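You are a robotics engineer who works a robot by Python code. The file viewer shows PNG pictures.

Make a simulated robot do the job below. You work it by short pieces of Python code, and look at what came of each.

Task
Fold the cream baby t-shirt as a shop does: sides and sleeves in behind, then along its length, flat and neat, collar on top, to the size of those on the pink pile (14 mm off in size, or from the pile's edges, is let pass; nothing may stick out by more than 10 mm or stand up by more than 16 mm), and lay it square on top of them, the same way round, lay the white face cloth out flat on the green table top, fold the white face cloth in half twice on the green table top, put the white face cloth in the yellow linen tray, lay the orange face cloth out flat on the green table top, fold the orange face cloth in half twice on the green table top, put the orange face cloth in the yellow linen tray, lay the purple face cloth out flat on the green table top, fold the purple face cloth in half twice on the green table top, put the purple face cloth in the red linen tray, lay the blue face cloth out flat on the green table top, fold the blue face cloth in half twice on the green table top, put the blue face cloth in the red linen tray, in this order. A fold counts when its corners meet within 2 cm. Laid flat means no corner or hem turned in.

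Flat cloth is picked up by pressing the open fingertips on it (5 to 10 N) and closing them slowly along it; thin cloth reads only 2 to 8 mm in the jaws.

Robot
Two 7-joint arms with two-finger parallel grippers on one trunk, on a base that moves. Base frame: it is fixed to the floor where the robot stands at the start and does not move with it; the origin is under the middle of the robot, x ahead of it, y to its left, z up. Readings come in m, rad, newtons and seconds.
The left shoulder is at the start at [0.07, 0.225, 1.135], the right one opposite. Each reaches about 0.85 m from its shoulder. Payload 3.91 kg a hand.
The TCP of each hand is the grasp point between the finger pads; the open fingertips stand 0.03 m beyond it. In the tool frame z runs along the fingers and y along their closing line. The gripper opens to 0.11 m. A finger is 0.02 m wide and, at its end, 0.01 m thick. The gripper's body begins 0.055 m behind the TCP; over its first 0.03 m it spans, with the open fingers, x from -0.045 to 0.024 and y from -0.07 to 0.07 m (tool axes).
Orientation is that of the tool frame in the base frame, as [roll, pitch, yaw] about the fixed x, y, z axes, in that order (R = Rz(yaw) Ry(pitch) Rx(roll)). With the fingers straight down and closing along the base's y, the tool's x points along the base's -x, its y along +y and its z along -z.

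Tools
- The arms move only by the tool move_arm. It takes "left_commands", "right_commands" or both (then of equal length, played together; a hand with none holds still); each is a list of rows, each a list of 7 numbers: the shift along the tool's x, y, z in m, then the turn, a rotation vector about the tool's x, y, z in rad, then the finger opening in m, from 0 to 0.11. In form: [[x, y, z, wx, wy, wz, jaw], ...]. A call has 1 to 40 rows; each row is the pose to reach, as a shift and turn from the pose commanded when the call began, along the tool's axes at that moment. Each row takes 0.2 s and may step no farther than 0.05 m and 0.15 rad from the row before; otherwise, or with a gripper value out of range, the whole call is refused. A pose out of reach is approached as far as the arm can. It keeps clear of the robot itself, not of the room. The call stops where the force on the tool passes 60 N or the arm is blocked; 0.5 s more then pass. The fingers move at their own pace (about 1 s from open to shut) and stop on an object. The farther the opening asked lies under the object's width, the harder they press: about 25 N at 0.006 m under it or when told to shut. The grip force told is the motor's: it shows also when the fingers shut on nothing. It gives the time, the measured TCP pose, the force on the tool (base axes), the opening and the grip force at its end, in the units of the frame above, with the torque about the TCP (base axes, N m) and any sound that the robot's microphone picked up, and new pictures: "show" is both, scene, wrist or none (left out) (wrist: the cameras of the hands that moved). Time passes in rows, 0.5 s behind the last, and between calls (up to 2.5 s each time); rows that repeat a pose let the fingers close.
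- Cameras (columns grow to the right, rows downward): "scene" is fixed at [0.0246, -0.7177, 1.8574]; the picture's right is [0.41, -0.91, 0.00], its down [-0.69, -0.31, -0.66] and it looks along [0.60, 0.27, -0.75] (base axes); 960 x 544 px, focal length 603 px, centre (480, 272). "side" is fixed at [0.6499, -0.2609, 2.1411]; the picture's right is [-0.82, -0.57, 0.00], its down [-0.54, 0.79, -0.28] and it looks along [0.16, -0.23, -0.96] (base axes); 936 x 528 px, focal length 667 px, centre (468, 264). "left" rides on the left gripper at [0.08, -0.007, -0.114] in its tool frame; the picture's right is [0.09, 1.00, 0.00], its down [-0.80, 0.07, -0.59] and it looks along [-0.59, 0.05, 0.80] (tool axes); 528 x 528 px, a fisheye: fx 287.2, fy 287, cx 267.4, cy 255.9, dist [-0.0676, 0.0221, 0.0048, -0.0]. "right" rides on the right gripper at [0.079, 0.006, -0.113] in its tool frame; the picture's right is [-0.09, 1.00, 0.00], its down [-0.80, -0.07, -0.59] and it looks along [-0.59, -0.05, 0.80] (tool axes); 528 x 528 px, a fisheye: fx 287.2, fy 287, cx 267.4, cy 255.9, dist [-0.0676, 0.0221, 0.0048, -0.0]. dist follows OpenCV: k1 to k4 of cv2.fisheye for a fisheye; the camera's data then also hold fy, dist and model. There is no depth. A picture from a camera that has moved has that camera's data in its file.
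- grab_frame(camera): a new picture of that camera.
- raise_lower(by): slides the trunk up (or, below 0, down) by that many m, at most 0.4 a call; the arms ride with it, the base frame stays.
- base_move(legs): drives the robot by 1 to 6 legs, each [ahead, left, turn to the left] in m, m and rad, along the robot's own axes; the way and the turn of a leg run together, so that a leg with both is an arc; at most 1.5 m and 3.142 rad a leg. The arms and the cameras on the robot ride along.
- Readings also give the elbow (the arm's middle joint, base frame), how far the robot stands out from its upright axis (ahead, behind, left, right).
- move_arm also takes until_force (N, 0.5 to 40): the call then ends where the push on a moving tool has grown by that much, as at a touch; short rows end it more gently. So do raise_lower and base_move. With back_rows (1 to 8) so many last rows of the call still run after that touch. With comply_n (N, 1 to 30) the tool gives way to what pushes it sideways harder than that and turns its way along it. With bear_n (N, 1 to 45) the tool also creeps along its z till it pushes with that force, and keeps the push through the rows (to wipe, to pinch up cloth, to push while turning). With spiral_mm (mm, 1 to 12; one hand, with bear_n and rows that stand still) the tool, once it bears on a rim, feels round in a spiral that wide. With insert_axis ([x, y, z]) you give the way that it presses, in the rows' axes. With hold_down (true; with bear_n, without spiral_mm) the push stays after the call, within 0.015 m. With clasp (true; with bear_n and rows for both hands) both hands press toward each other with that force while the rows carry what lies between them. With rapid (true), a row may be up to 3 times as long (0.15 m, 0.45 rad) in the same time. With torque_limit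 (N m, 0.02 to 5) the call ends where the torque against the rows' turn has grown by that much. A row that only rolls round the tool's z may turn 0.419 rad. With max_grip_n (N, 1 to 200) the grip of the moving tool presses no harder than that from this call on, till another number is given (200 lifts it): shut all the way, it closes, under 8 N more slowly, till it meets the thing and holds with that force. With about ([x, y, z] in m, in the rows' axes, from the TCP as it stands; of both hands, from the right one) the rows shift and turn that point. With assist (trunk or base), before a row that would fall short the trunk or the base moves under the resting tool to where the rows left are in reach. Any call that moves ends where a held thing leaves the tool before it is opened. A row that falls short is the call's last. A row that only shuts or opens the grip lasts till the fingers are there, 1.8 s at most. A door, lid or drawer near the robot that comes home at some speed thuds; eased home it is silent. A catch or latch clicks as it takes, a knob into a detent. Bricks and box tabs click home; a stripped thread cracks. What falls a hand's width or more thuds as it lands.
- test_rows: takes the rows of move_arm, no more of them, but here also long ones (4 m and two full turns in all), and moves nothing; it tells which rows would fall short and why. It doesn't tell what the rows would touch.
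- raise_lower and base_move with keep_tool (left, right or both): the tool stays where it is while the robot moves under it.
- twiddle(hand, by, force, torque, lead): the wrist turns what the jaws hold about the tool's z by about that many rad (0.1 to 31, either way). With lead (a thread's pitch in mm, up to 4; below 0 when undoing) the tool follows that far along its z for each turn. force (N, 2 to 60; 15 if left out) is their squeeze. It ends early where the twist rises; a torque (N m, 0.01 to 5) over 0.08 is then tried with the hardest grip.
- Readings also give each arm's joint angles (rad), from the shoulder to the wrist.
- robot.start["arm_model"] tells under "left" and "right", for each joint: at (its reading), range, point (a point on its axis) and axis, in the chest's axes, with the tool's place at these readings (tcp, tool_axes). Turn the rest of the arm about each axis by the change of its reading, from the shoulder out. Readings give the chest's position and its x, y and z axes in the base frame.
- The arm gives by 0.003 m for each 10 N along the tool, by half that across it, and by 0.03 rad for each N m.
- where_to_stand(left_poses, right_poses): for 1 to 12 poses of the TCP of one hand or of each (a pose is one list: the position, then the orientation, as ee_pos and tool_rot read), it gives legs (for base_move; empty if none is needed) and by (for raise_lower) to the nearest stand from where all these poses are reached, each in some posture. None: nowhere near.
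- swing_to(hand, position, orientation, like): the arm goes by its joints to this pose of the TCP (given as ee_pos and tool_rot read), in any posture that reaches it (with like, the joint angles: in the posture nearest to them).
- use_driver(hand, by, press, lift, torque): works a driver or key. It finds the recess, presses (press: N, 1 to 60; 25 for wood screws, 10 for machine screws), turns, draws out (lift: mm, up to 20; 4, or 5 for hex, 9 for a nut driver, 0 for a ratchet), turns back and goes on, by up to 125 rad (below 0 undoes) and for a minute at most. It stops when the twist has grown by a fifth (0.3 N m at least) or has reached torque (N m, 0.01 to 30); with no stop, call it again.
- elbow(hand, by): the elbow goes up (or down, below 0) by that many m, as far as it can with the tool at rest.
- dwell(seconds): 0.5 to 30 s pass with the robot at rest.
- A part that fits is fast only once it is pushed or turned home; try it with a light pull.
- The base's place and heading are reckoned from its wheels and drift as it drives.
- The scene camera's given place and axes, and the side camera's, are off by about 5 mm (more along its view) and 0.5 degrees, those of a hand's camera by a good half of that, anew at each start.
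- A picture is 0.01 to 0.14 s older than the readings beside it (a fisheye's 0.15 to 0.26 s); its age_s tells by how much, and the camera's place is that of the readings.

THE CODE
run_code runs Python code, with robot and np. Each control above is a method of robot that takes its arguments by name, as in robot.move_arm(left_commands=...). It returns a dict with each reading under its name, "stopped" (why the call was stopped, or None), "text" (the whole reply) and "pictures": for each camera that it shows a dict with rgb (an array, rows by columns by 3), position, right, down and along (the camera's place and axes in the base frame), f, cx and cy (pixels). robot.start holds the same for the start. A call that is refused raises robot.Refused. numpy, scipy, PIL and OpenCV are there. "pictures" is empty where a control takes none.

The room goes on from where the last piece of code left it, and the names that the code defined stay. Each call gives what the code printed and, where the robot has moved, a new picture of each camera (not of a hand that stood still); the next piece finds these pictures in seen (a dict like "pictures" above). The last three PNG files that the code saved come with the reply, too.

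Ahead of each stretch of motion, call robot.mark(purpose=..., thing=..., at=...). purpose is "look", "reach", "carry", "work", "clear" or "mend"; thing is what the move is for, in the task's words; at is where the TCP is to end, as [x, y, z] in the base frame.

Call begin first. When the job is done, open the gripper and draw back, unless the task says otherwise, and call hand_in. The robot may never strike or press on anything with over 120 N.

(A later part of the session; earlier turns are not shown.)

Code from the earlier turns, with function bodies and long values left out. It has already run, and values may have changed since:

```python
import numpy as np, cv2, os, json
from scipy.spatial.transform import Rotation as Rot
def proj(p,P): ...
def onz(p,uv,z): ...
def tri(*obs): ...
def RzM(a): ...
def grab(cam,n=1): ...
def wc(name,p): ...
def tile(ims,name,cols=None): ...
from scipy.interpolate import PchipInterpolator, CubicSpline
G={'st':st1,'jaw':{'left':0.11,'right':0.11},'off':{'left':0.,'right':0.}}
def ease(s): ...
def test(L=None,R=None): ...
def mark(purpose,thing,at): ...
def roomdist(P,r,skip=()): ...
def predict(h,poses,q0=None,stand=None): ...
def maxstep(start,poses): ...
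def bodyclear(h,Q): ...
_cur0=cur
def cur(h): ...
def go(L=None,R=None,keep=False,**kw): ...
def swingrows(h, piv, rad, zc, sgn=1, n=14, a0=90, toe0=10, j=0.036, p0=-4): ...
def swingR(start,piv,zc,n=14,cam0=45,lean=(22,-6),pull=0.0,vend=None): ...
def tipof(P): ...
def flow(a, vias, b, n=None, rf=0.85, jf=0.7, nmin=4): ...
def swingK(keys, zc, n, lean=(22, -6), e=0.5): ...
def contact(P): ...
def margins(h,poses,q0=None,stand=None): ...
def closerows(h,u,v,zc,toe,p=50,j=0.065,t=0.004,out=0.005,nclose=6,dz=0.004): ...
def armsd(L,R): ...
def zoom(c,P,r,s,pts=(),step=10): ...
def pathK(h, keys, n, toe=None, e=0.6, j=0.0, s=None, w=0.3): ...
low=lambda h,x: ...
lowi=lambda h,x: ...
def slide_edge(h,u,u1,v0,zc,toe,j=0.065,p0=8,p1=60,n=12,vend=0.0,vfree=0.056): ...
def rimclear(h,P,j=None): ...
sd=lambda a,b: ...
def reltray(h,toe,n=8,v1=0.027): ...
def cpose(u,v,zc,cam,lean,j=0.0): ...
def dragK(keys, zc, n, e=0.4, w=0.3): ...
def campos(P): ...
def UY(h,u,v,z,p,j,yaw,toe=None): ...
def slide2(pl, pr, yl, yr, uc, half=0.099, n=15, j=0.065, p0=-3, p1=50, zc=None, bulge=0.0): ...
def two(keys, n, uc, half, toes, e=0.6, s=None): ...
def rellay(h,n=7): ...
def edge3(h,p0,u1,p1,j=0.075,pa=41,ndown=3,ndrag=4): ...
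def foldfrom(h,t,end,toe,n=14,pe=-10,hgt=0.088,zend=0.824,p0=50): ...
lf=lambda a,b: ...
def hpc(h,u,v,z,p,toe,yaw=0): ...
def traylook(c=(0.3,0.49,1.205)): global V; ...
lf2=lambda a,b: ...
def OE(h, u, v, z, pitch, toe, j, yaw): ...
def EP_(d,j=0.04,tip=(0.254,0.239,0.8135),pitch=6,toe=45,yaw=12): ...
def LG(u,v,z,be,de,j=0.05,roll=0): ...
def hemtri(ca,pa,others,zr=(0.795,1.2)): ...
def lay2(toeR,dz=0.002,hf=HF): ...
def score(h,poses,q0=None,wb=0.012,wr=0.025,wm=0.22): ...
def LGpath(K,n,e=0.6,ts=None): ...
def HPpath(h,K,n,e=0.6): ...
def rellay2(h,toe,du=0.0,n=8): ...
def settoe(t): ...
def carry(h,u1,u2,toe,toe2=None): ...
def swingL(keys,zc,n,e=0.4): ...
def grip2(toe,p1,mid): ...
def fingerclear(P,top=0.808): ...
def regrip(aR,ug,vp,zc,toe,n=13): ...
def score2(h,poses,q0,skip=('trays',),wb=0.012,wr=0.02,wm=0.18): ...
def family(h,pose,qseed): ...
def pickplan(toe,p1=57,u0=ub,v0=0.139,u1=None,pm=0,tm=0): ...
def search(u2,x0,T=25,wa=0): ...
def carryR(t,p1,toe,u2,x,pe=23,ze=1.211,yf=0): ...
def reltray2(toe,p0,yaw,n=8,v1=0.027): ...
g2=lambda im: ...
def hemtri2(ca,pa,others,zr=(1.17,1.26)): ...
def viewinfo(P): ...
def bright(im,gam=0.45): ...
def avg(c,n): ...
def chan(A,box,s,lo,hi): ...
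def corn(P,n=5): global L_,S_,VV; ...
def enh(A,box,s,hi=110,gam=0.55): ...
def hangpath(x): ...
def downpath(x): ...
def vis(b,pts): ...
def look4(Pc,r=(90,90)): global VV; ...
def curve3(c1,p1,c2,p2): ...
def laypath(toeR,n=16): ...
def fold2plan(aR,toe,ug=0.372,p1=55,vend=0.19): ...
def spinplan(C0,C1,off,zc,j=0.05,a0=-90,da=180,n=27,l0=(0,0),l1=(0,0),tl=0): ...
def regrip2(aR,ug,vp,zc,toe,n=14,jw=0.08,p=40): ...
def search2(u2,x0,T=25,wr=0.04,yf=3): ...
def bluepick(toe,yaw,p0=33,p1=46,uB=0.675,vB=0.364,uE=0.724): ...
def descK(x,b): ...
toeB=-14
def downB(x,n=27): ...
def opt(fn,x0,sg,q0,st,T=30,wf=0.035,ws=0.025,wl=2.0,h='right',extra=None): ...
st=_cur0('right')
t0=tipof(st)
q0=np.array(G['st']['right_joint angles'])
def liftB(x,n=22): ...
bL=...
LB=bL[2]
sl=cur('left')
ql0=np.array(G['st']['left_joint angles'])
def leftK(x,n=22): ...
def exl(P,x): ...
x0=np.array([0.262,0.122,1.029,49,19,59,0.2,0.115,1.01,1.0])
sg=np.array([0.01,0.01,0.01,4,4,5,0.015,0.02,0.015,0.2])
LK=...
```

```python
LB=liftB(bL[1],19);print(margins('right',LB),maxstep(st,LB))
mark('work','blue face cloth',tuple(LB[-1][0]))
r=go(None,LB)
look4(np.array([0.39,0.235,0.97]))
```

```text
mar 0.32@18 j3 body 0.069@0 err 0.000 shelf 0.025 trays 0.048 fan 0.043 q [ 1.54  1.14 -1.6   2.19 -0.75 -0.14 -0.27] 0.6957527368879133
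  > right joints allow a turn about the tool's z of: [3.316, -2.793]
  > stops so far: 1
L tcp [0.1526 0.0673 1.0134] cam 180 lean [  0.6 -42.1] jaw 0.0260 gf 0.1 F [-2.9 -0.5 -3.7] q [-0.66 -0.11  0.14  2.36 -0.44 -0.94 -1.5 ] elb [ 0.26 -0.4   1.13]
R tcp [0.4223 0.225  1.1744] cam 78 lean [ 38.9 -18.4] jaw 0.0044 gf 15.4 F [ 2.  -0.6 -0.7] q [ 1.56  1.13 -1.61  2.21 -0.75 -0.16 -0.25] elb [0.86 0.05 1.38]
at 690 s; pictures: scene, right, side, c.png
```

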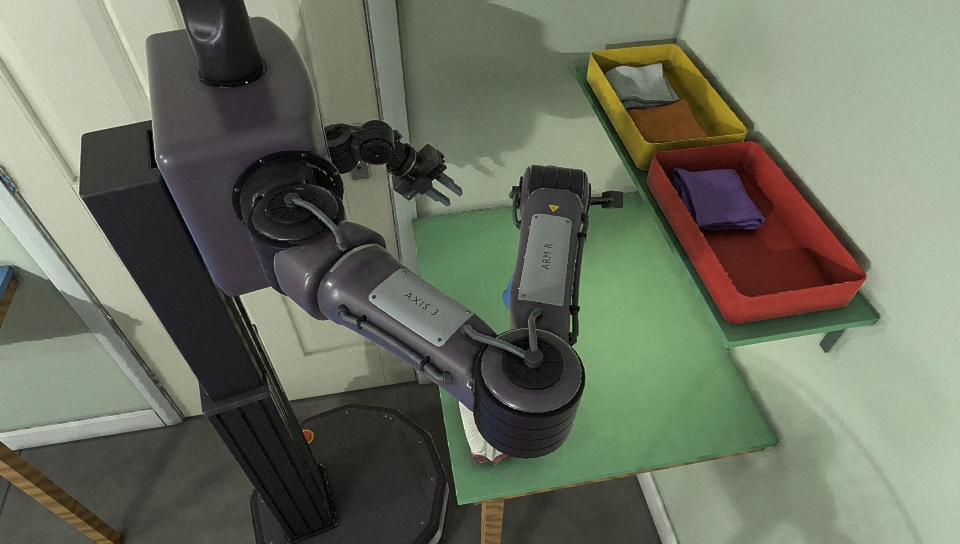

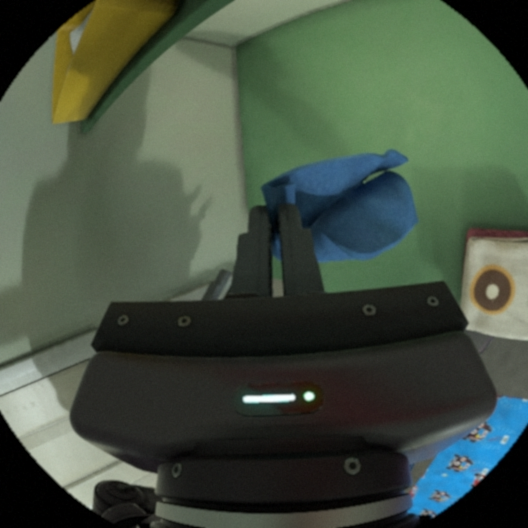

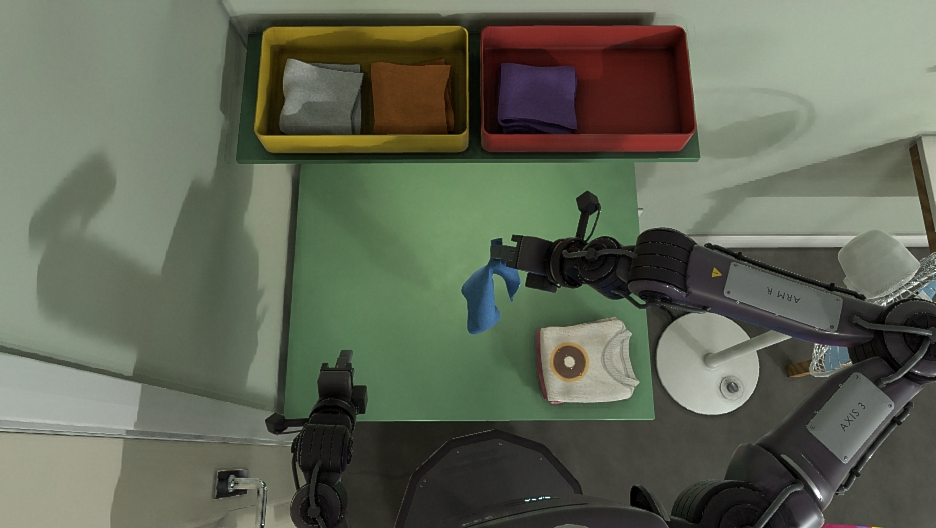

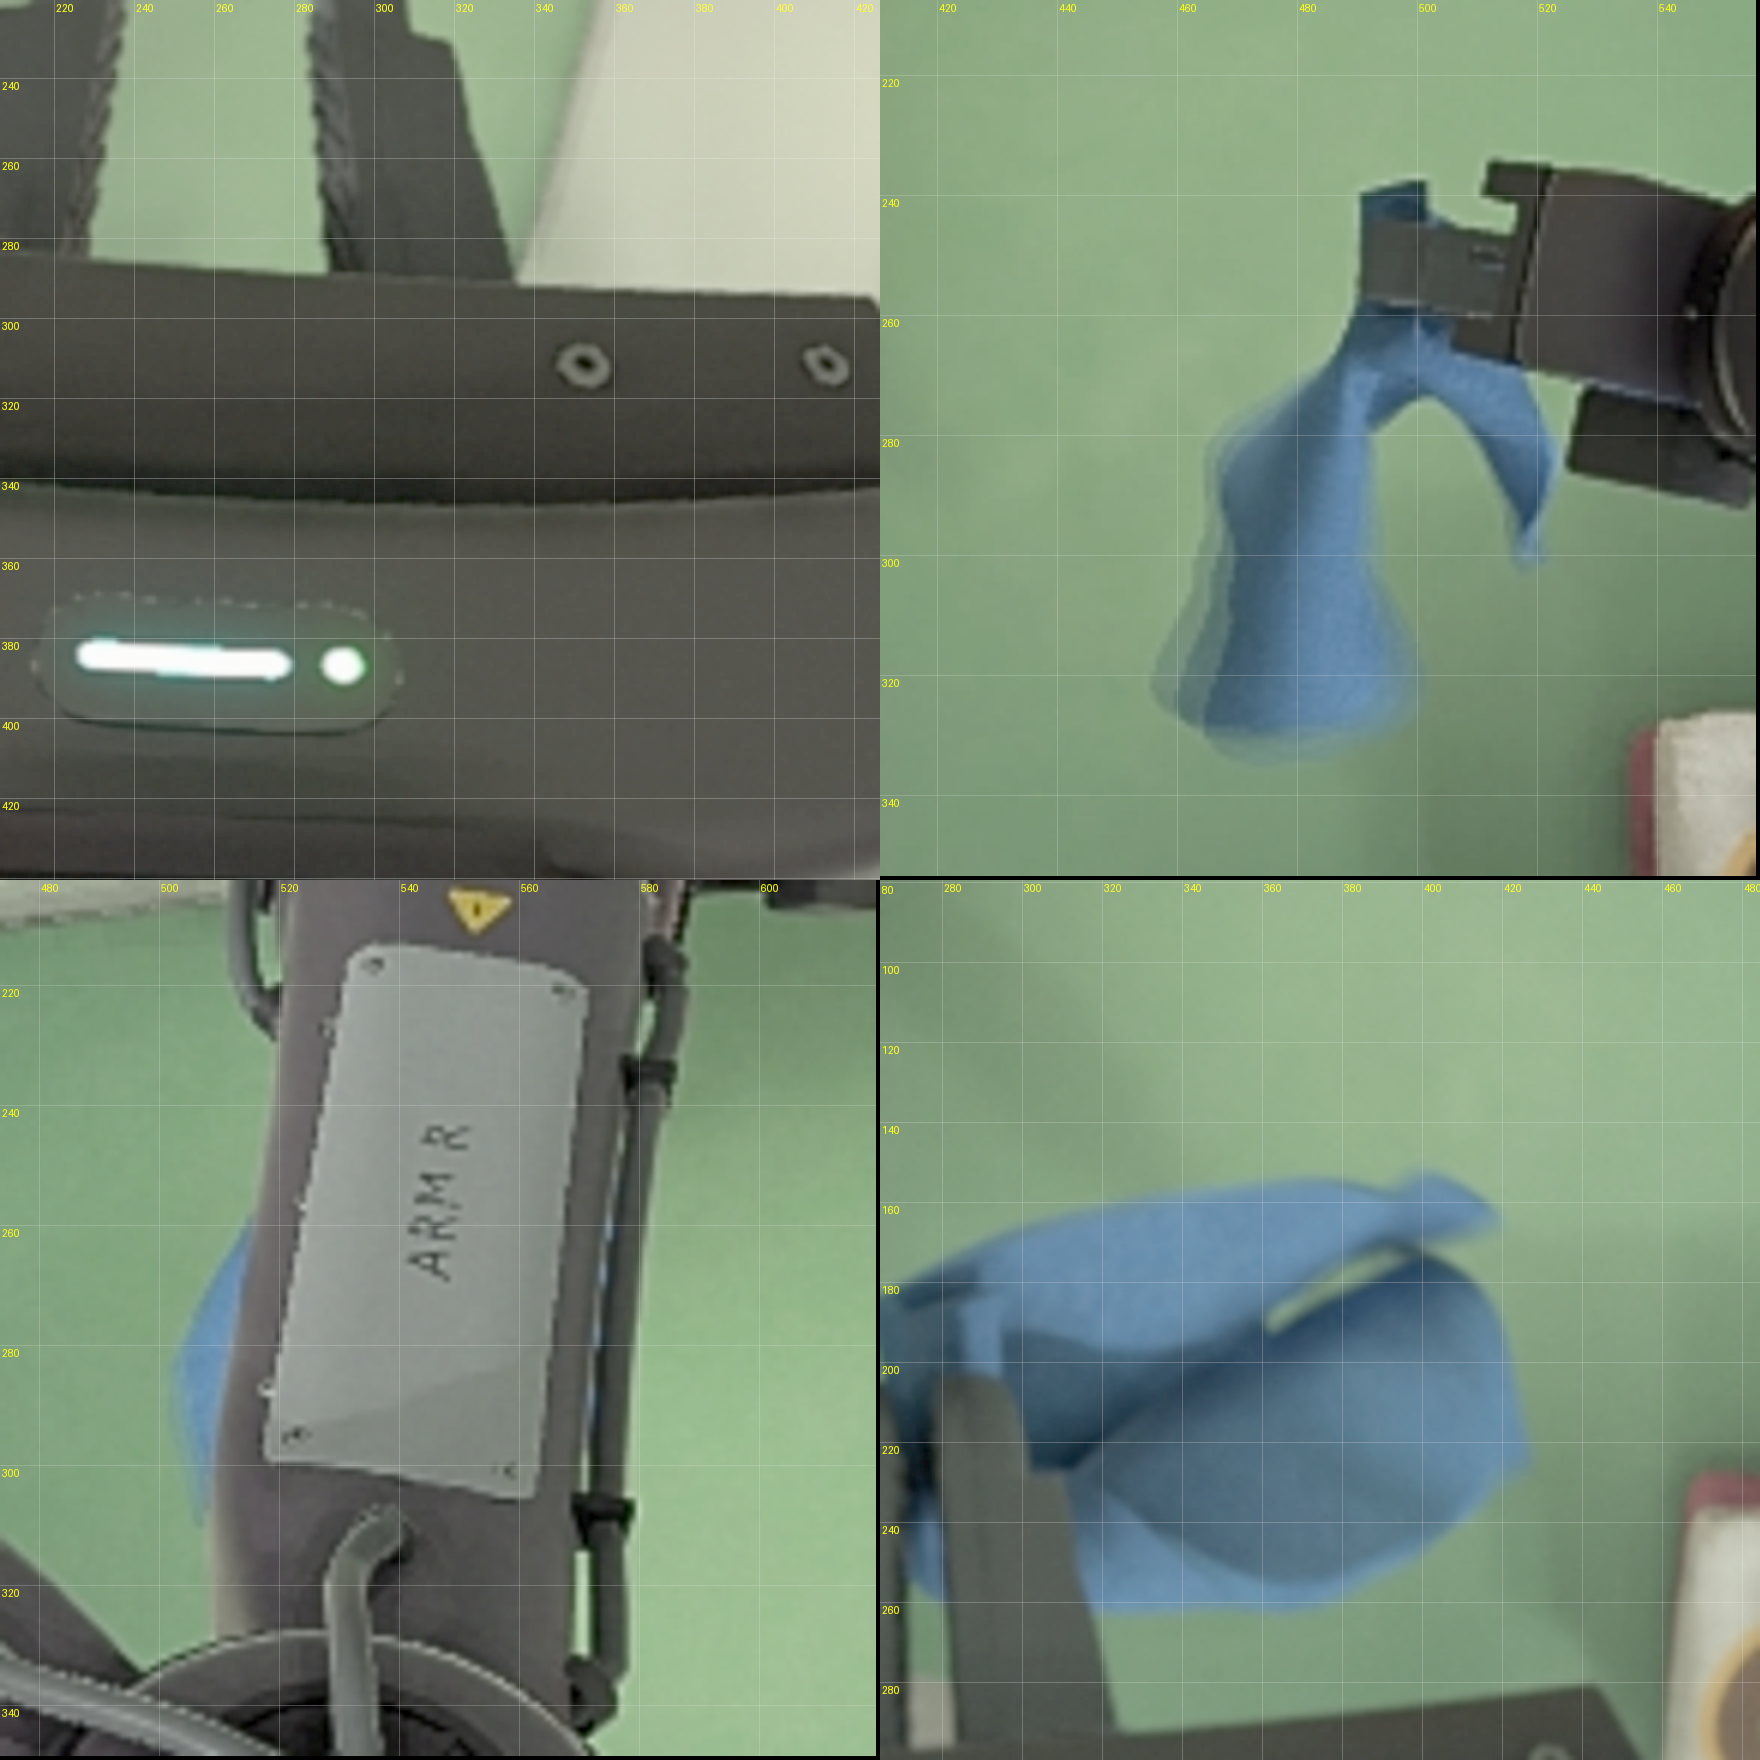

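```python
VV={c:wc(c,grab(c,1)) for c in('side','right','scene')}
Pc=np.array([0.40,0.235,0.97])
tile([bright(zoom(VV['side'],Pc,64,7,step=10),0.7),bright(zoom(VV['right'],Pc,90,5,step=20),0.6)],'c.png',2)
```

```text
at 693 s; pictures: c.png
```

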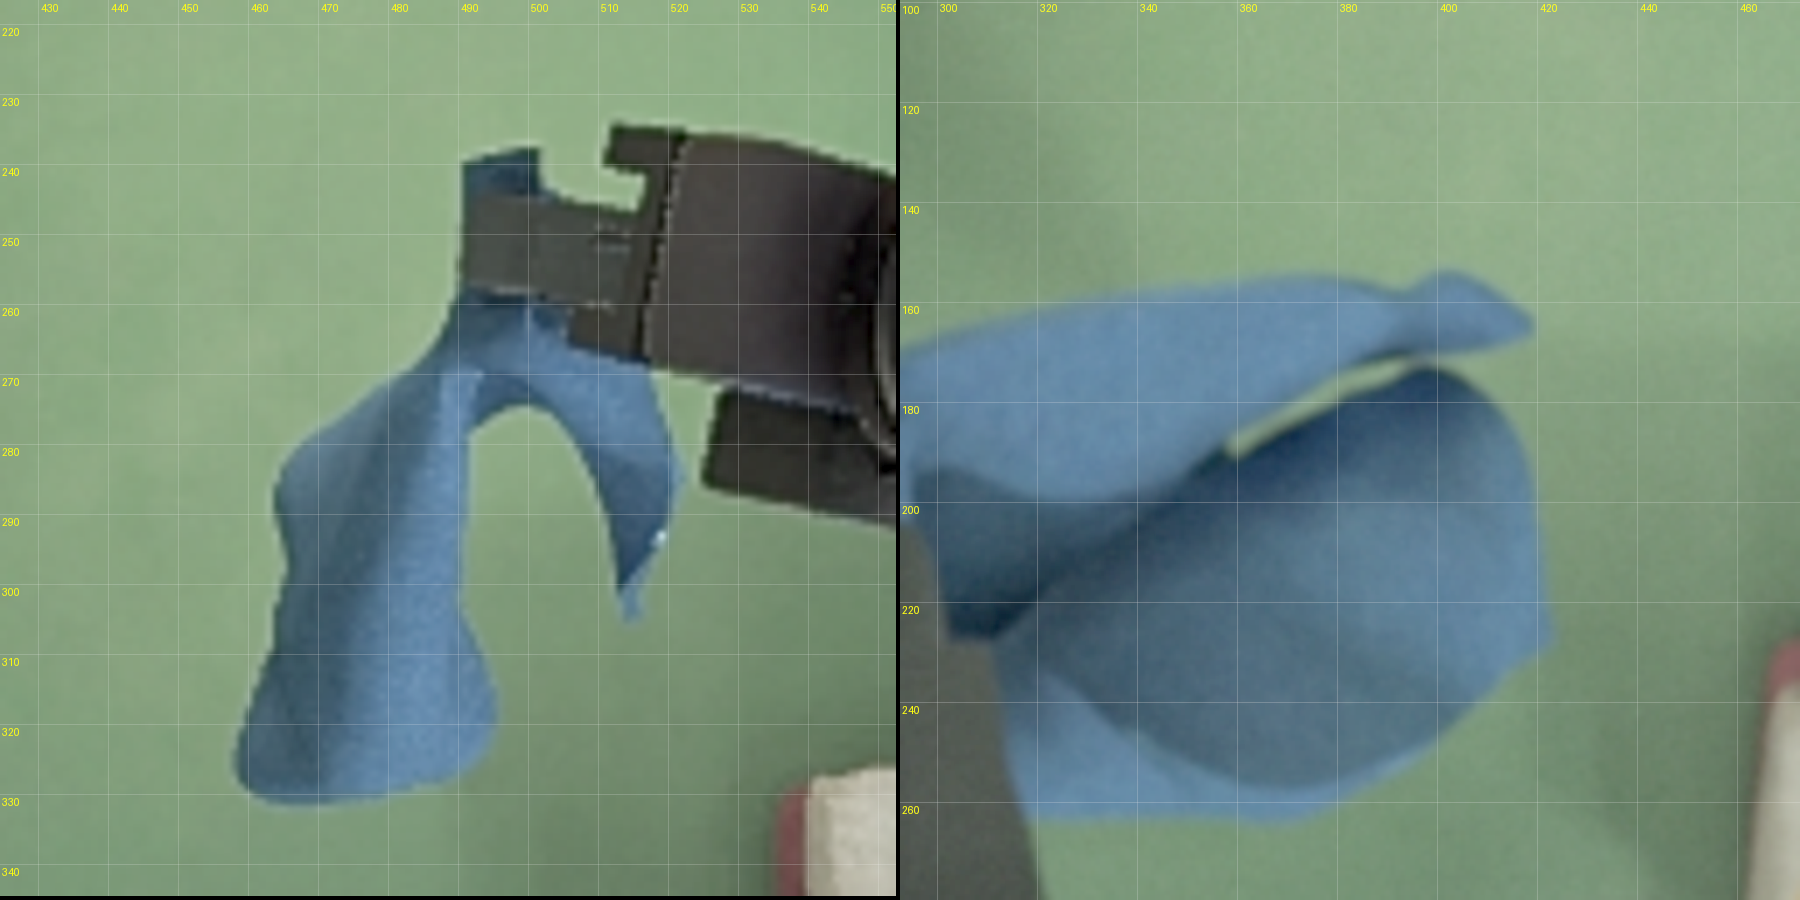

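```python
R_,S_=VV['right'],VV['side']
print('C',tri((R_,(423,226)),(S_,(490,303))))
print('A',tri((R_,(394,163)),(S_,(513,301))),tri((R_,(394,163)),(S_,(522,284))))
print('D',tri((R_,(419,164)),(S_,(515,305))))
curve3(R_,[(423,226),(400,248),(375,257),(345,246),(320,232)],S_,[(490,262),(491,278),(490,303),(495,318),(490,327),(470,331),(458,327)])
```

```text
C (array([0.4189, 0.198 , 0.9114]), [np.float64(0.019255345713255566), np.float64(0.019255345713255528)])
A (array([0.4259, 0.2358, 0.9469]), [np.float64(0.03610538824271402), np.float64(0.03610538824271415)]) (array([0.4413, 0.2436, 1.0081]), [np.float64(0.026995243110894896), np.float64(0.02699524311089479)])
D (array([0.4361, 0.2426, 0.8538]), [np.float64(0.0311346102426653), np.float64(0.031134610242665315)])
(423, 226) [490. 327.] [0.4117 0.1747 0.8249] 0.0076
(400, 248) [490. 327.] [0.4042 0.1591 0.9192] 0.0033
(375, 257) [481. 329.] [0.3843 0.1511 0.9538] 0.0001
(345, 246) [490. 291.] [0.3972 0.194  1.06  ] 0.0002
(320, 232) [491. 273.] [0.3966 0.2147 1.0989] 0.0
at 693 s; pictures: none, as the robot has not moved
```

```python
for px in((423,226),(419,164),(402,154),(394,163),(397,173),(375,257),(365,263)):
    print(px,[ (z,tuple(np.round(proj(S_,onz(R_,px,z))).astype(int).tolist())) for z in (0.83,0.87,0.91,0.95,1.0)])
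print(R_['position'],S_['position'])
```

```text
(423, 226) [(0.83, (497, 330)), (0.87, (502, 322)), (0.91, (508, 313)), (0.95, (514, 304)), (1.0, (521, 292))]
(419, 164) [(0.83, (493, 283)), (0.87, (498, 278)), (0.91, (504, 273)), (0.95, (510, 267)), (1.0, (518, 260))]
(402, 154) [(0.83, (479, 276)), (0.87, (485, 271)), (0.91, (492, 267)), (0.95, (499, 261)), (1.0, (508, 255))]
(394, 163) [(0.83, (472, 283)), (0.87, (479, 278)), (0.91, (486, 273)), (0.95, (493, 267)), (1.0, (503, 260))]
(397, 173) [(0.83, (474, 290)), (0.87, (481, 285)), (0.91, (488, 279)), (0.95, (495, 273)), (1.0, (505, 265))]
(375, 257) [(0.83, (455, 363)), (0.87, (463, 352)), (0.91, (471, 341)), (0.95, (480, 330)), (1.0, (492, 314))]
(365, 263) [(0.83, (445, 370)), (0.87, (454, 359)), (0.91, (463, 348)), (0.95, (473, 336)), (1.0, (486, 319))]
[0.51   0.2642 1.2723] [ 0.3534 -0.0684  2.1352]
at 693 s; pictures: none, as the robot has not moved
```

```python
print(onz(R_,(423,226),0.95))
st=cur('right');t0=tipof(st);q0=np.array(G['st']['right_joint angles'])
def turnB(x,n=16):
    K=[(*t0,41.6,-18.6,90.5),(*((t0+x[:3])/2),x[6],x[7],x[8]),(*x[:3],x[3],x[4],x[5])]
    return HPpath('right',K,n,e=0.6)
def camang(P):return np.degrees(np.arctan2(P[1][1,0],P[1][0,0]))
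for target in (20,5,-10):
    b=opt(turnB,np.array([0.41,0.255,1.145,35,5,target,40,-6,(90+target)/2]),np.array([0.015,0.012,0.004,8,8,8,6,6,8.]),q0,st,T=14,extra=lambda P,x:0.03*(camang(P[-1])-target)**2+100*max(0,x[1]-0.275)+100*max(0,1.135-x[2]))
    print(camang(b[2][-1]))
```

```text
[0.4439 0.1969 0.95  ]
575 0.44 [np.float64(0.413), np.float64(0.254), np.float64(1.147), np.float64(35.221), np.float64(16.169), np.float64(10.826), np.float64(39.563), np.float64(-4.832), np.float64(56.948)] mar 0.31@4 j3 body 0.078@15 err 0.000  q [ 1.56  0.92 -1.55  2.17 -1.09 -0.46  1.07] 0.685419686334775
20.31918518873543
553 0.56 [np.float64(0.411), np.float64(0.254), np.float64(1.149), np.float64(28.26), np.float64(18.7), np.float64(-3.845), np.float64(38.788), np.float64(-1.564), np.float64(48.832)] mar 0.21@15 j4 body 0.073@15 err 0.000  q [ 1.61  0.8  -1.55  2.11 -1.25 -0.42  1.44] 0.8341990539848474
5.260314512026722
536 0.67 [np.float64(0.42), np.float64(0.252), np.float64(1.145), np.float64(20.523), np.float64(24.215), np.float64(-18.729), np.float64(36.686), np.float64(3.189), np.float64(40.861)] mar 0.20@15 j4 body 0.074@15 err 0.000  q [ 1.6   0.83 -1.53  2.1  -1.26 -0.37  1.68] 0.9988355173363327
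-9.769679036189816
at 693 s; pictures: none, as the robot has not moved
```

```python
TB_=turnB(np.array([0.412,0.254,1.149,29,16,-5,38,-2,47]),n=20);print(margins('right',TB_),maxstep(st,TB_),camang(TB_[-1]))
Cc_=np.array([0.385,0.207,0.95])
x0=np.array([0.268,0.112,0.995,42,20,60,0.21,0.10,0.99,1.0]);sg=np.array([0.012,0.012,0.015,5,4,8,0.012,0.012,0.01,0.2])
def exl(P,x):
    Q,PP_,r,e=predict('left',P,ql0);d=roomdist(PP_,r)
    return 200*max(0,0.03-d['wall'].min())+200*max(0,0.03-d['handle'].min())+0.03*(((x[:6]-x0[:6])/sg[:6])**2).sum()+200*max(0,0.008-bodyclear('left',Q).min())-200*max(0,0.012-bodyclear('left',Q).min())
bK=opt(lambda x:leftK(x,20),x0,sg,ql0,sl,T=25,h='left',extra=exl,wl=20)
print(vis(bK[2][-1],[Cc_,Cc_+[0,0,0.08],Cc_-[0,0,0.08]]),armsd(bK[2],TB_).min())
```

```text
mar 0.16@19 j4 body 0.070@19 err 0.000  q [ 1.67  0.74 -1.59  2.1  -1.31 -0.43  1.54] 0.6710082714742217 2.914359480884981
389 3.36 [np.float64(0.254), np.float64(0.107), np.float64(1.002), np.float64(53.392), np.float64(23.991), np.float64(73.407), np.float64(0.204), np.float64(0.092), np.float64(0.98), np.float64(1.466)] mar 0.16@0 j3 body 0.008@5 err 0.000 handle 0.031 q [-0.51  0.04  0.26  2.1  -1.1  -0.3  -1.17] 0.3588906987361859
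(array([22.5885, 28.3729, 17.5124]), array([  0.5314,  13.0679, -10.5608])) 0.226
at 693 s; pictures: none, as the robot has not moved
```

```python
TB_=turnB(np.array([0.412,0.254,1.149,29,18,-6,38,-1,47]),n=20);print(margins('right',TB_))
LK=bK[2]
print(test(LK,TB_))
mark('reach','blue face cloth',(0.37,0.19,0.96))
r=go(LK,TB_)
```

```text
mar 0.18@19 j4 body 0.071@19 err 0.000  q [ 1.64  0.77 -1.57  2.11 -1.29 -0.44  1.52]
every row is in reach
  > left joints allow a turn about the tool's z of: [2.269, -1.571]
  > right joints allow a turn about the tool's z of: [1.396, -4.887]
  > stops so far: 1
L tcp [0.2357 0.0861 1.0136] cam 151 lean [-32.5 -47.6] jaw 0.0401 gf 0.2 F [-1.1 -1.6 -5.8] q [-0.52  0.04  0.26  2.1  -1.09 -0.29 -1.18] elb [ 0.21 -0.38  1.11]
R tcp [0.4195 0.2403 1.1739] cam 4 lean [ 15.1 -29.5] jaw 0.0044 gf 15.1 F [-1.  -0.   0.1] q [ 1.69  0.77 -1.62  2.13 -1.27 -0.43  1.53] elb [0.78 0.12 1.41]
at 699 s; pictures: scene, right, left, side
```

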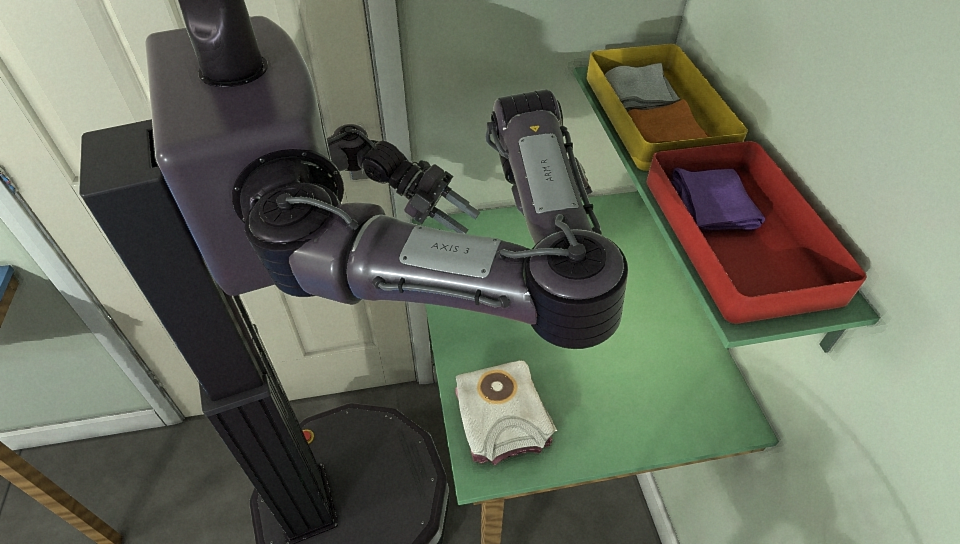

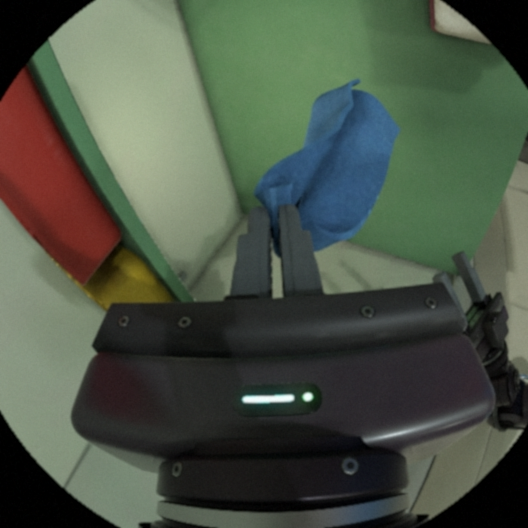

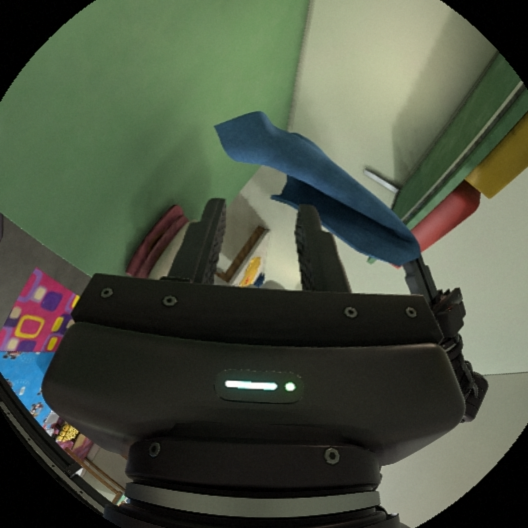

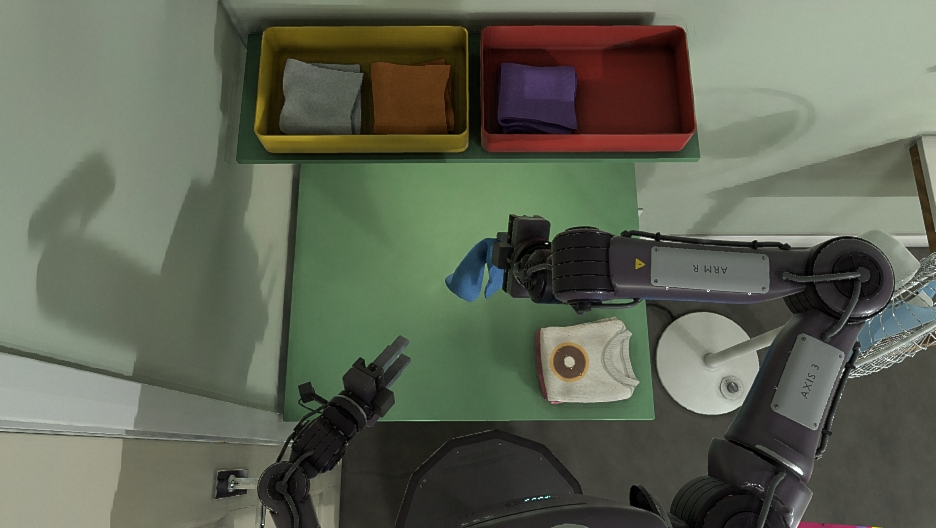

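```python
def look1(Pc,n=1):
    global VV
    VV={c:wc(c,grab(c,n)) for c in('left','side','right','scene')}
    tile([bright(zoom(VV['left'],Pc,110,4,step=20),0.55),bright(zoom(VV['side'],Pc,73,6,step=20),0.7),bright(zoom(VV['scene'],Pc,73,6,step=20),0.7),bright(zoom(VV['right'],Pc,110,4,step=20),0.6)],'c.png',2)
look1(np.array([0.39,0.23,0.97]))
```

```text
at 700 s; pictures: c.png
```

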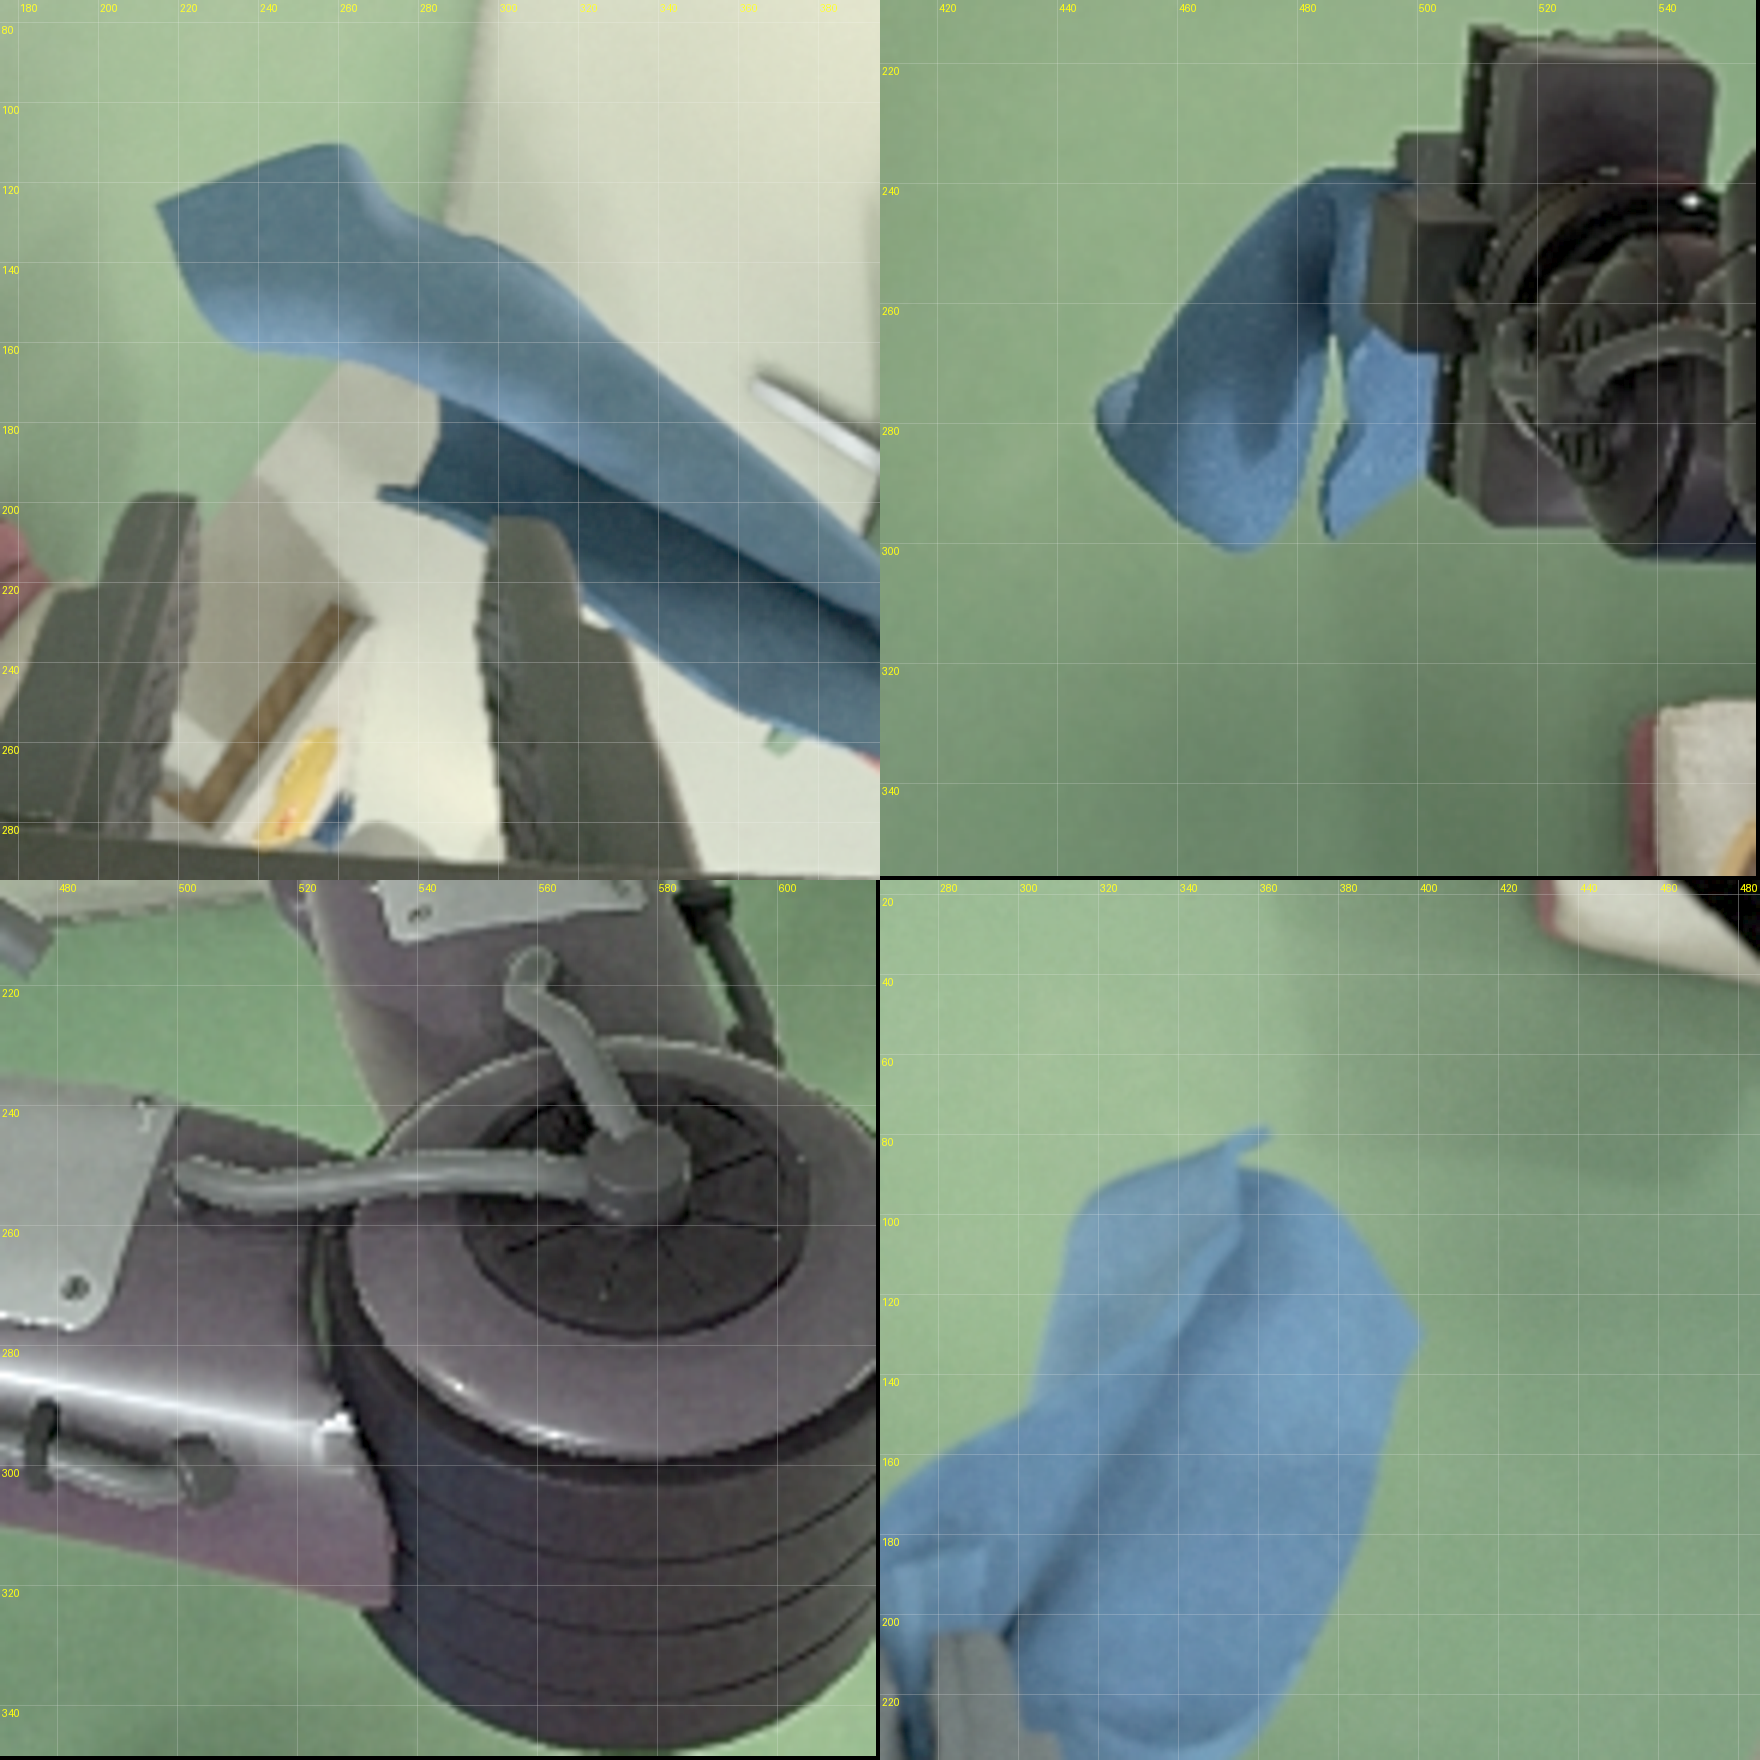

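```python
L_,S_,R_=VV['left'],VV['side'],VV['right']
print('C',tri((L_,(270,198)),(S_,(486,299)),(R_,(400.5,130))))
print('D',tri((L_,(214.5,125.5)),(R_,(363,80))))
hemR=[(400.5,130),(394,147),(388,175),(381,195),(370,213),(355,227),(340,232),(320,228)]
hemS=[(486,299),(492,294),(501,289),(502,280),(502,265)]
hemL=[(270,198),(285,203),(298,210),(322,225),(345,242),(362,253),(395,263)]
curve3(L_,hemL,R_,hemR)
print()
curve3(L_,[(270,196),(280,195),(284,187),(286,178)],R_,[(400.5,130),(392,117),(380,99),(368,90),(356,88)])
print()
curve3(S_,[(486,299),(484,291),(488,282),(487,273)],R_,[(400.5,130),(392,117),(380,99),(368,90),(356,88)])
```

```text
C (array([0.3917, 0.204 , 0.9626]), [np.float64(0.0006002242188534745), np.float64(0.0014540223724446386), np.float64(0.0014255926775272145)])
D (array([0.3993, 0.2752, 0.8233]), [np.float64(0.0009833437157675835), np.float64(0.0009833437157676203)])
(270, 198) [400. 130.] [0.3904 0.2039 0.9624] 0.0005
(285, 203) [397. 138.] [0.3883 0.2058 0.9808] 0.0001
(298, 210) [395. 146.] [0.3885 0.2065 0.9979] 0.0001
(322, 225) [391. 160.] [0.3903 0.2058 1.0301] 0.0001
(345, 242) [387. 177.] [0.3945 0.2045 1.0628] 0.0001
(362, 253) [381. 194.] [0.396  0.2048 1.0869] 0.0
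(395, 263) [346. 230.] [0.3972 0.2183 1.1303] 0.0

(270, 196) [399. 127.] [0.3919 0.2066 0.9605] 0.0
(280, 195) [372.  93.] [0.4268 0.2365 0.961 ] 0.0
(284, 187) [357.  88.] [0.4291 0.2526 0.9582] 0.0
(286, 178) [356.  88.] [0.4247 0.2594 0.953 ] 0.0045

(486, 299) [400. 130.] [0.3927 0.2033 0.9673] 0.0008
(484, 291) [382. 101.] [0.392  0.2366 0.8882] 0.0
(488, 282) [367.  90.] [0.4005 0.2584 0.8732] 0.0
(487, 273) [356.  88.] [0.3991 0.2767 0.8681] 0.0013
at 700 s; pictures: none, as the robot has not moved
```

```python
lobeL=[(232,162),(262,165),(285,174),(305,182),(330,196),(360,213)]
curve3(L_,lobeL,S_,[(484,250),(483,275),(480,292),(472,301),(462,297),(452,288),(446,278)])
print()
curve3(L_,lobeL,R_,[(353,85),(355,105),(340,130),(325,160),(300,203)])
print(L_['position'],onz(S_,(501,289),0.96))
sl=cur('left');ql0=np.array(G['st']['left_joint angles'])
for be,de,ro in((36,20,5),(36,25,10),(42,22,10),(32,22,10),(36,20,20)):
    g=np.array([0.408,0.219,0.982]);Pg=LG(*g,be,de,0.034,ro);pre=g-Pg[1][:,2]*0.05
    A=flow(sl,[],LG(*pre,be,de,0.034,ro));B=[LG(*(g-Pg[1][:,2]*s),be,de,0.034,ro) for s in(0.035,0.02,0.008,0)]
    print(be,de,ro,len(A),margins('left',A+B),armsd(A+B,[cur('right')]*len(A+B)).min())
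```

```text
(232, 162) [472. 301.] [0.3695 0.2123 0.9041] 0.0016
(262, 165) [462. 297.] [0.3502 0.2117 0.9438] 0.0
(285, 174) [459. 294.] [0.3443 0.2105 0.9722] 0.0001
(305, 182) [456. 291.] [0.3392 0.2098 0.9953] 0.0
(330, 196) [453. 289.] [0.3354 0.2066 1.0243] 0.0001
(360, 213) [451. 286.] [0.3314 0.2042 1.0579] 0.0

(232, 162) [353.  85.] [0.4163 0.2603 0.8821] 0.0167
(262, 165) [353.  85.] [0.4203 0.2654 0.9164] 0.0024
(285, 174) [355. 105.] [0.4068 0.2569 0.9544] 0.0001
(305, 182) [348. 117.] [0.4032 0.2579 0.9831] 0.0
(330, 196) [339. 133.] [0.4024 0.257  1.0199] 0.0001
(360, 213) [325. 160.] [0.399  0.2554 1.0637] 0.0001
[0.1094 0.0368 1.0391] [0.4207 0.2227 0.96  ]
36 20 5 12 mar 0.20@9 j4 body -0.006@15 err 0.000 handle 0.031 q [-0.06 -0.18  0.02  1.56 -1.12 -0.49 -0.23] 0.128
36 25 10 11 mar 0.20@8 j4 body -0.005@14 err 0.000 handle 0.032 q [-0.05 -0.17 -0.02  1.61 -1.1  -0.59 -0.27] 0.115
42 22 10 11 mar 0.19@14 j1 body -0.015@14 err 0.000 handle 0.031 q [-0.15 -0.22 -0.02  1.66 -0.97 -0.54 -0.36] 0.122
32 22 10 11 mar 0.16@8 j4 body 0.004@14 err 0.000 handle 0.031 q [ 0.01 -0.14 -0.    1.52 -1.18 -0.5  -0.26] 0.12
36 20 20 9 mar 0.22@6 j4 body -0.000@12 err 0.000 handle 0.030 q [-0.05 -0.16 -0.01  1.56 -1.1  -0.47 -0.48] 0.119
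at 700 s; pictures: none, as the robot has not moved
```

```python
def grabplan(g,be,de,ro,j=0.03,back=0.05,n=None):
    Pg=LG(*g,be,de,j,ro);pre=g-Pg[1][:,2]*back
    A=flow(sl,[],LG(*pre,be,de,j,ro),n=n);B=[LG(*(g-Pg[1][:,2]*s*back),be,de,j,ro) for s in(0.72,0.42,0.16,0)]
    return A,B
for du,dv_ in((0,0),(-0.03,0),(-0.03,-0.02),(-0.05,0),(-0.05,-0.02)):
  for be,de,ro in((48,20,10),(48,28,15),(42,24,15)):
    A,B=grabplan(np.array([0.408+du,0.219+dv_,0.982]),be,de,ro)
    print(du,dv_,be,de,ro,len(A),margins('left',A+B))
```

```text
0 0 48 20 10 11 mar 0.15@14 j1 body -0.024@14 err 0.000 handle 0.031 q [-0.24 -0.26 -0.05  1.7  -0.84 -0.49 -0.44]
0 0 48 28 15 10 mar 0.16@13 j1 body -0.023@13 err 0.000 handle 0.034 q [-0.22 -0.25 -0.11  1.76 -0.77 -0.68 -0.48]
0 0 42 24 15 10 mar 0.19@13 j1 body -0.013@13 err 0.000 handle 0.032 q [-0.14 -0.21 -0.04  1.67 -0.96 -0.58 -0.42]
-0.03 0 48 20 10 11 mar 0.17@14 j1 body -0.017@14 err 0.000 handle 0.030 q [-0.21 -0.23  0.03  1.7  -0.93 -0.48 -0.38]
-0.03 0 48 28 15 10 mar 0.19@13 j1 body -0.015@13 err 0.000 handle 0.033 q [-0.19 -0.22 -0.03  1.77 -0.88 -0.67 -0.41]
-0.03 0 42 24 15 10 mar 0.23@13 j1 body -0.003@13 err 0.000 handle 0.032 q [-0.11 -0.17  0.03  1.67 -1.05 -0.56 -0.37]
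-0.03 -0.02 48 20 10 11 mar 0.17@14 j1 body -0.017@14 err 0.000 handle 0.031 q [-0.27 -0.23  0.03  1.76 -0.94 -0.48 -0.39]
-0.03 -0.02 48 28 15 10 mar 0.18@13 j1 body -0.015@13 err 0.000 handle 0.033 q [-0.26 -0.22 -0.03  1.83 -0.89 -0.66 -0.42]
-0.03 -0.02 42 24 15 10 mar 0.23@13 j1 body -0.003@13 err 0.000 handle 0.032 q [-0.18 -0.17  0.03  1.74 -1.06 -0.56 -0.37]
-0.05 0 48 20 10 11 mar 0.20@14 j1 body -0.011@14 err 0.000 handle 0.030 q [-0.19 -0.2   0.08  1.7  -0.99 -0.47 -0.35]
-0.05 0 48 28 15 10 mar 0.21@13 j1 body -0.008@13 err 0.000 handle 0.033 q [-0.17 -0.19  0.02  1.77 -0.94 -0.65 -0.37]
-0.05 0 42 24 15 10 mar 0.23@7 j4 body 0.004@13 err 0.000 handle 0.031 q [-0.09 -0.14  0.07  1.67 -1.1  -0.54 -0.33]
-0.05 -0.02 48 20 10 11 mar 0.20@14 j1 body -0.011@14 err 0.000 handle 0.030 q [-0.25 -0.21  0.08  1.76 -1.   -0.46 -0.35]
-0.05 -0.02 48 28 15 10 mar 0.21@13 j1 body -0.009@13 err 0.000 handle 0.033 q [-0.24 -0.19  0.03  1.83 -0.96 -0.65 -0.37]
-0.05 -0.02 42 24 15 10 mar 0.22@7 j4 body 0.004@13 err 0.000 handle 0.031 q [-0.16 -0.14  0.07  1.73 -1.11 -0.53 -0.33]
at 700 s; pictures: none, as the robot has not moved
```

```python
st=cur('right');t0=tipof(st)
for yaw,toe_,p_,du in((-14,18,29,-0.03),(-16,21,29,-0.03),(-20,24,27,-0.03),(-18,22,27,-0.035)):
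    TR=HPpath('right',[(*t0,29,18,-6),(t0[0]+du,t0[1]+0.004,t0[2],p_,toe_,yaw)],10)
    dyaw=camang(TR[-1])-camang(st);print(yaw,toe_,round(dyaw,1),margins('right',TR))
    g=tipof(TR[-1])+RzM(np.radians(dyaw))@(np.array([0.408,0.219,0.982])-t0)
    A,B=grabplan(g,47+dyaw,23,12,back=0.06);print('   ',np.round(g,3),len(A),margins('left',A+B))
```

```text
-14 18 -8.6 mar 0.14@9 j4 body 0.062@9 err 0.000  q [ 1.74  0.57 -1.68  2.02 -1.33 -0.44  1.79]
    [0.373 0.224 0.982] 10 mar 0.19@7 j4 body 0.005@13 err 0.000 handle 0.031 q [-0.04 -0.14  0.05  1.6  -1.14 -0.52 -0.29]
-16 21 -9.0 mar 0.16@9 j4 body 0.064@9 err 0.000  q [ 1.71  0.61 -1.65  2.04 -1.31 -0.48  1.78]
    [0.372 0.224 0.982] 10 mar 0.18@7 j4 body 0.006@13 err 0.000 handle 0.031 q [-0.03 -0.13  0.05  1.59 -1.14 -0.52 -0.28]
-20 24 -12.1 mar 0.17@9 j4 body 0.065@9 err 0.000  q [ 1.68  0.64 -1.63  2.05 -1.29 -0.49  1.82]
    [0.37  0.225 0.982] 10 mar 0.15@7 j4 body 0.015@13 err 0.000 handle 0.031 q [ 0.02 -0.1   0.05  1.55 -1.2  -0.49 -0.25]
-18 22 -11.2 mar 0.16@9 j4 body 0.063@9 err 0.000  q [ 1.7   0.6  -1.64  2.02 -1.3  -0.46  1.81]
    [0.366 0.224 0.982] 10 mar 0.16@7 j4 body 0.014@13 err 0.000 handle 0.031 q [ 0.01 -0.1   0.06  1.56 -1.2  -0.49 -0.25]
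at 700 s; pictures: none, as the robot has not moved
```

```python
TR=HPpath('right',[(*t0,29,18,-6),(t0[0]-0.032,t0[1]+0.004,t0[2],28,21,-17)],11)
dyaw=camang(TR[-1])-camang(st);g=tipof(TR[-1])+RzM(np.radians(dyaw))@(np.array([0.408,0.219,0.982])-t0)
A,B=grabplan(g,37,23,12,j=0.032,back=0.065,n=11);print(dyaw,g,margins('left',A+B),margins('right',TR),test(A,TR))
mark('reach','blue face cloth',tuple(B[-1][0]))
r=go(A,TR)
```

```text
-10.348407597116111 [0.3696 0.2243 0.982 ] mar 0.16@8 j4 body 0.010@14 err 0.000 handle 0.031 q [-0.02 -0.12  0.06  1.58 -1.17 -0.51 -0.27] mar 0.15@10 j4 body 0.063@10 err 0.000  q [ 1.71  0.6  -1.66  2.03 -1.31 -0.46  1.81] every row is in reach
  > left joints allow a turn about the tool's z of: [3.491, -3.142]
  > right joints allow a turn about the tool's z of: [1.222, -5.236]
  > stops so far: 1
L tcp [0.3004 0.1709 1.0197] cam 188 lean [-47.5 -33.5] jaw 0.0321 gf 0.1 F [-0.6 -1.7 -4.9] q [-0.09  0.13  0.02  1.79 -1.2  -0.33 -0.03] elb [ 0.16 -0.26  1.08]
R tcp [0.3862 0.2433 1.174 ] cam 353 lean [ 12.5 -31.4] jaw 0.0044 gf 15.3 F [ 0.9 -0.5  1.2] q [ 1.81  0.59 -1.74  2.05 -1.26 -0.42  1.86] elb [0.73 0.13 1.44]
at 702 s; pictures: scene, right, left, side
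```

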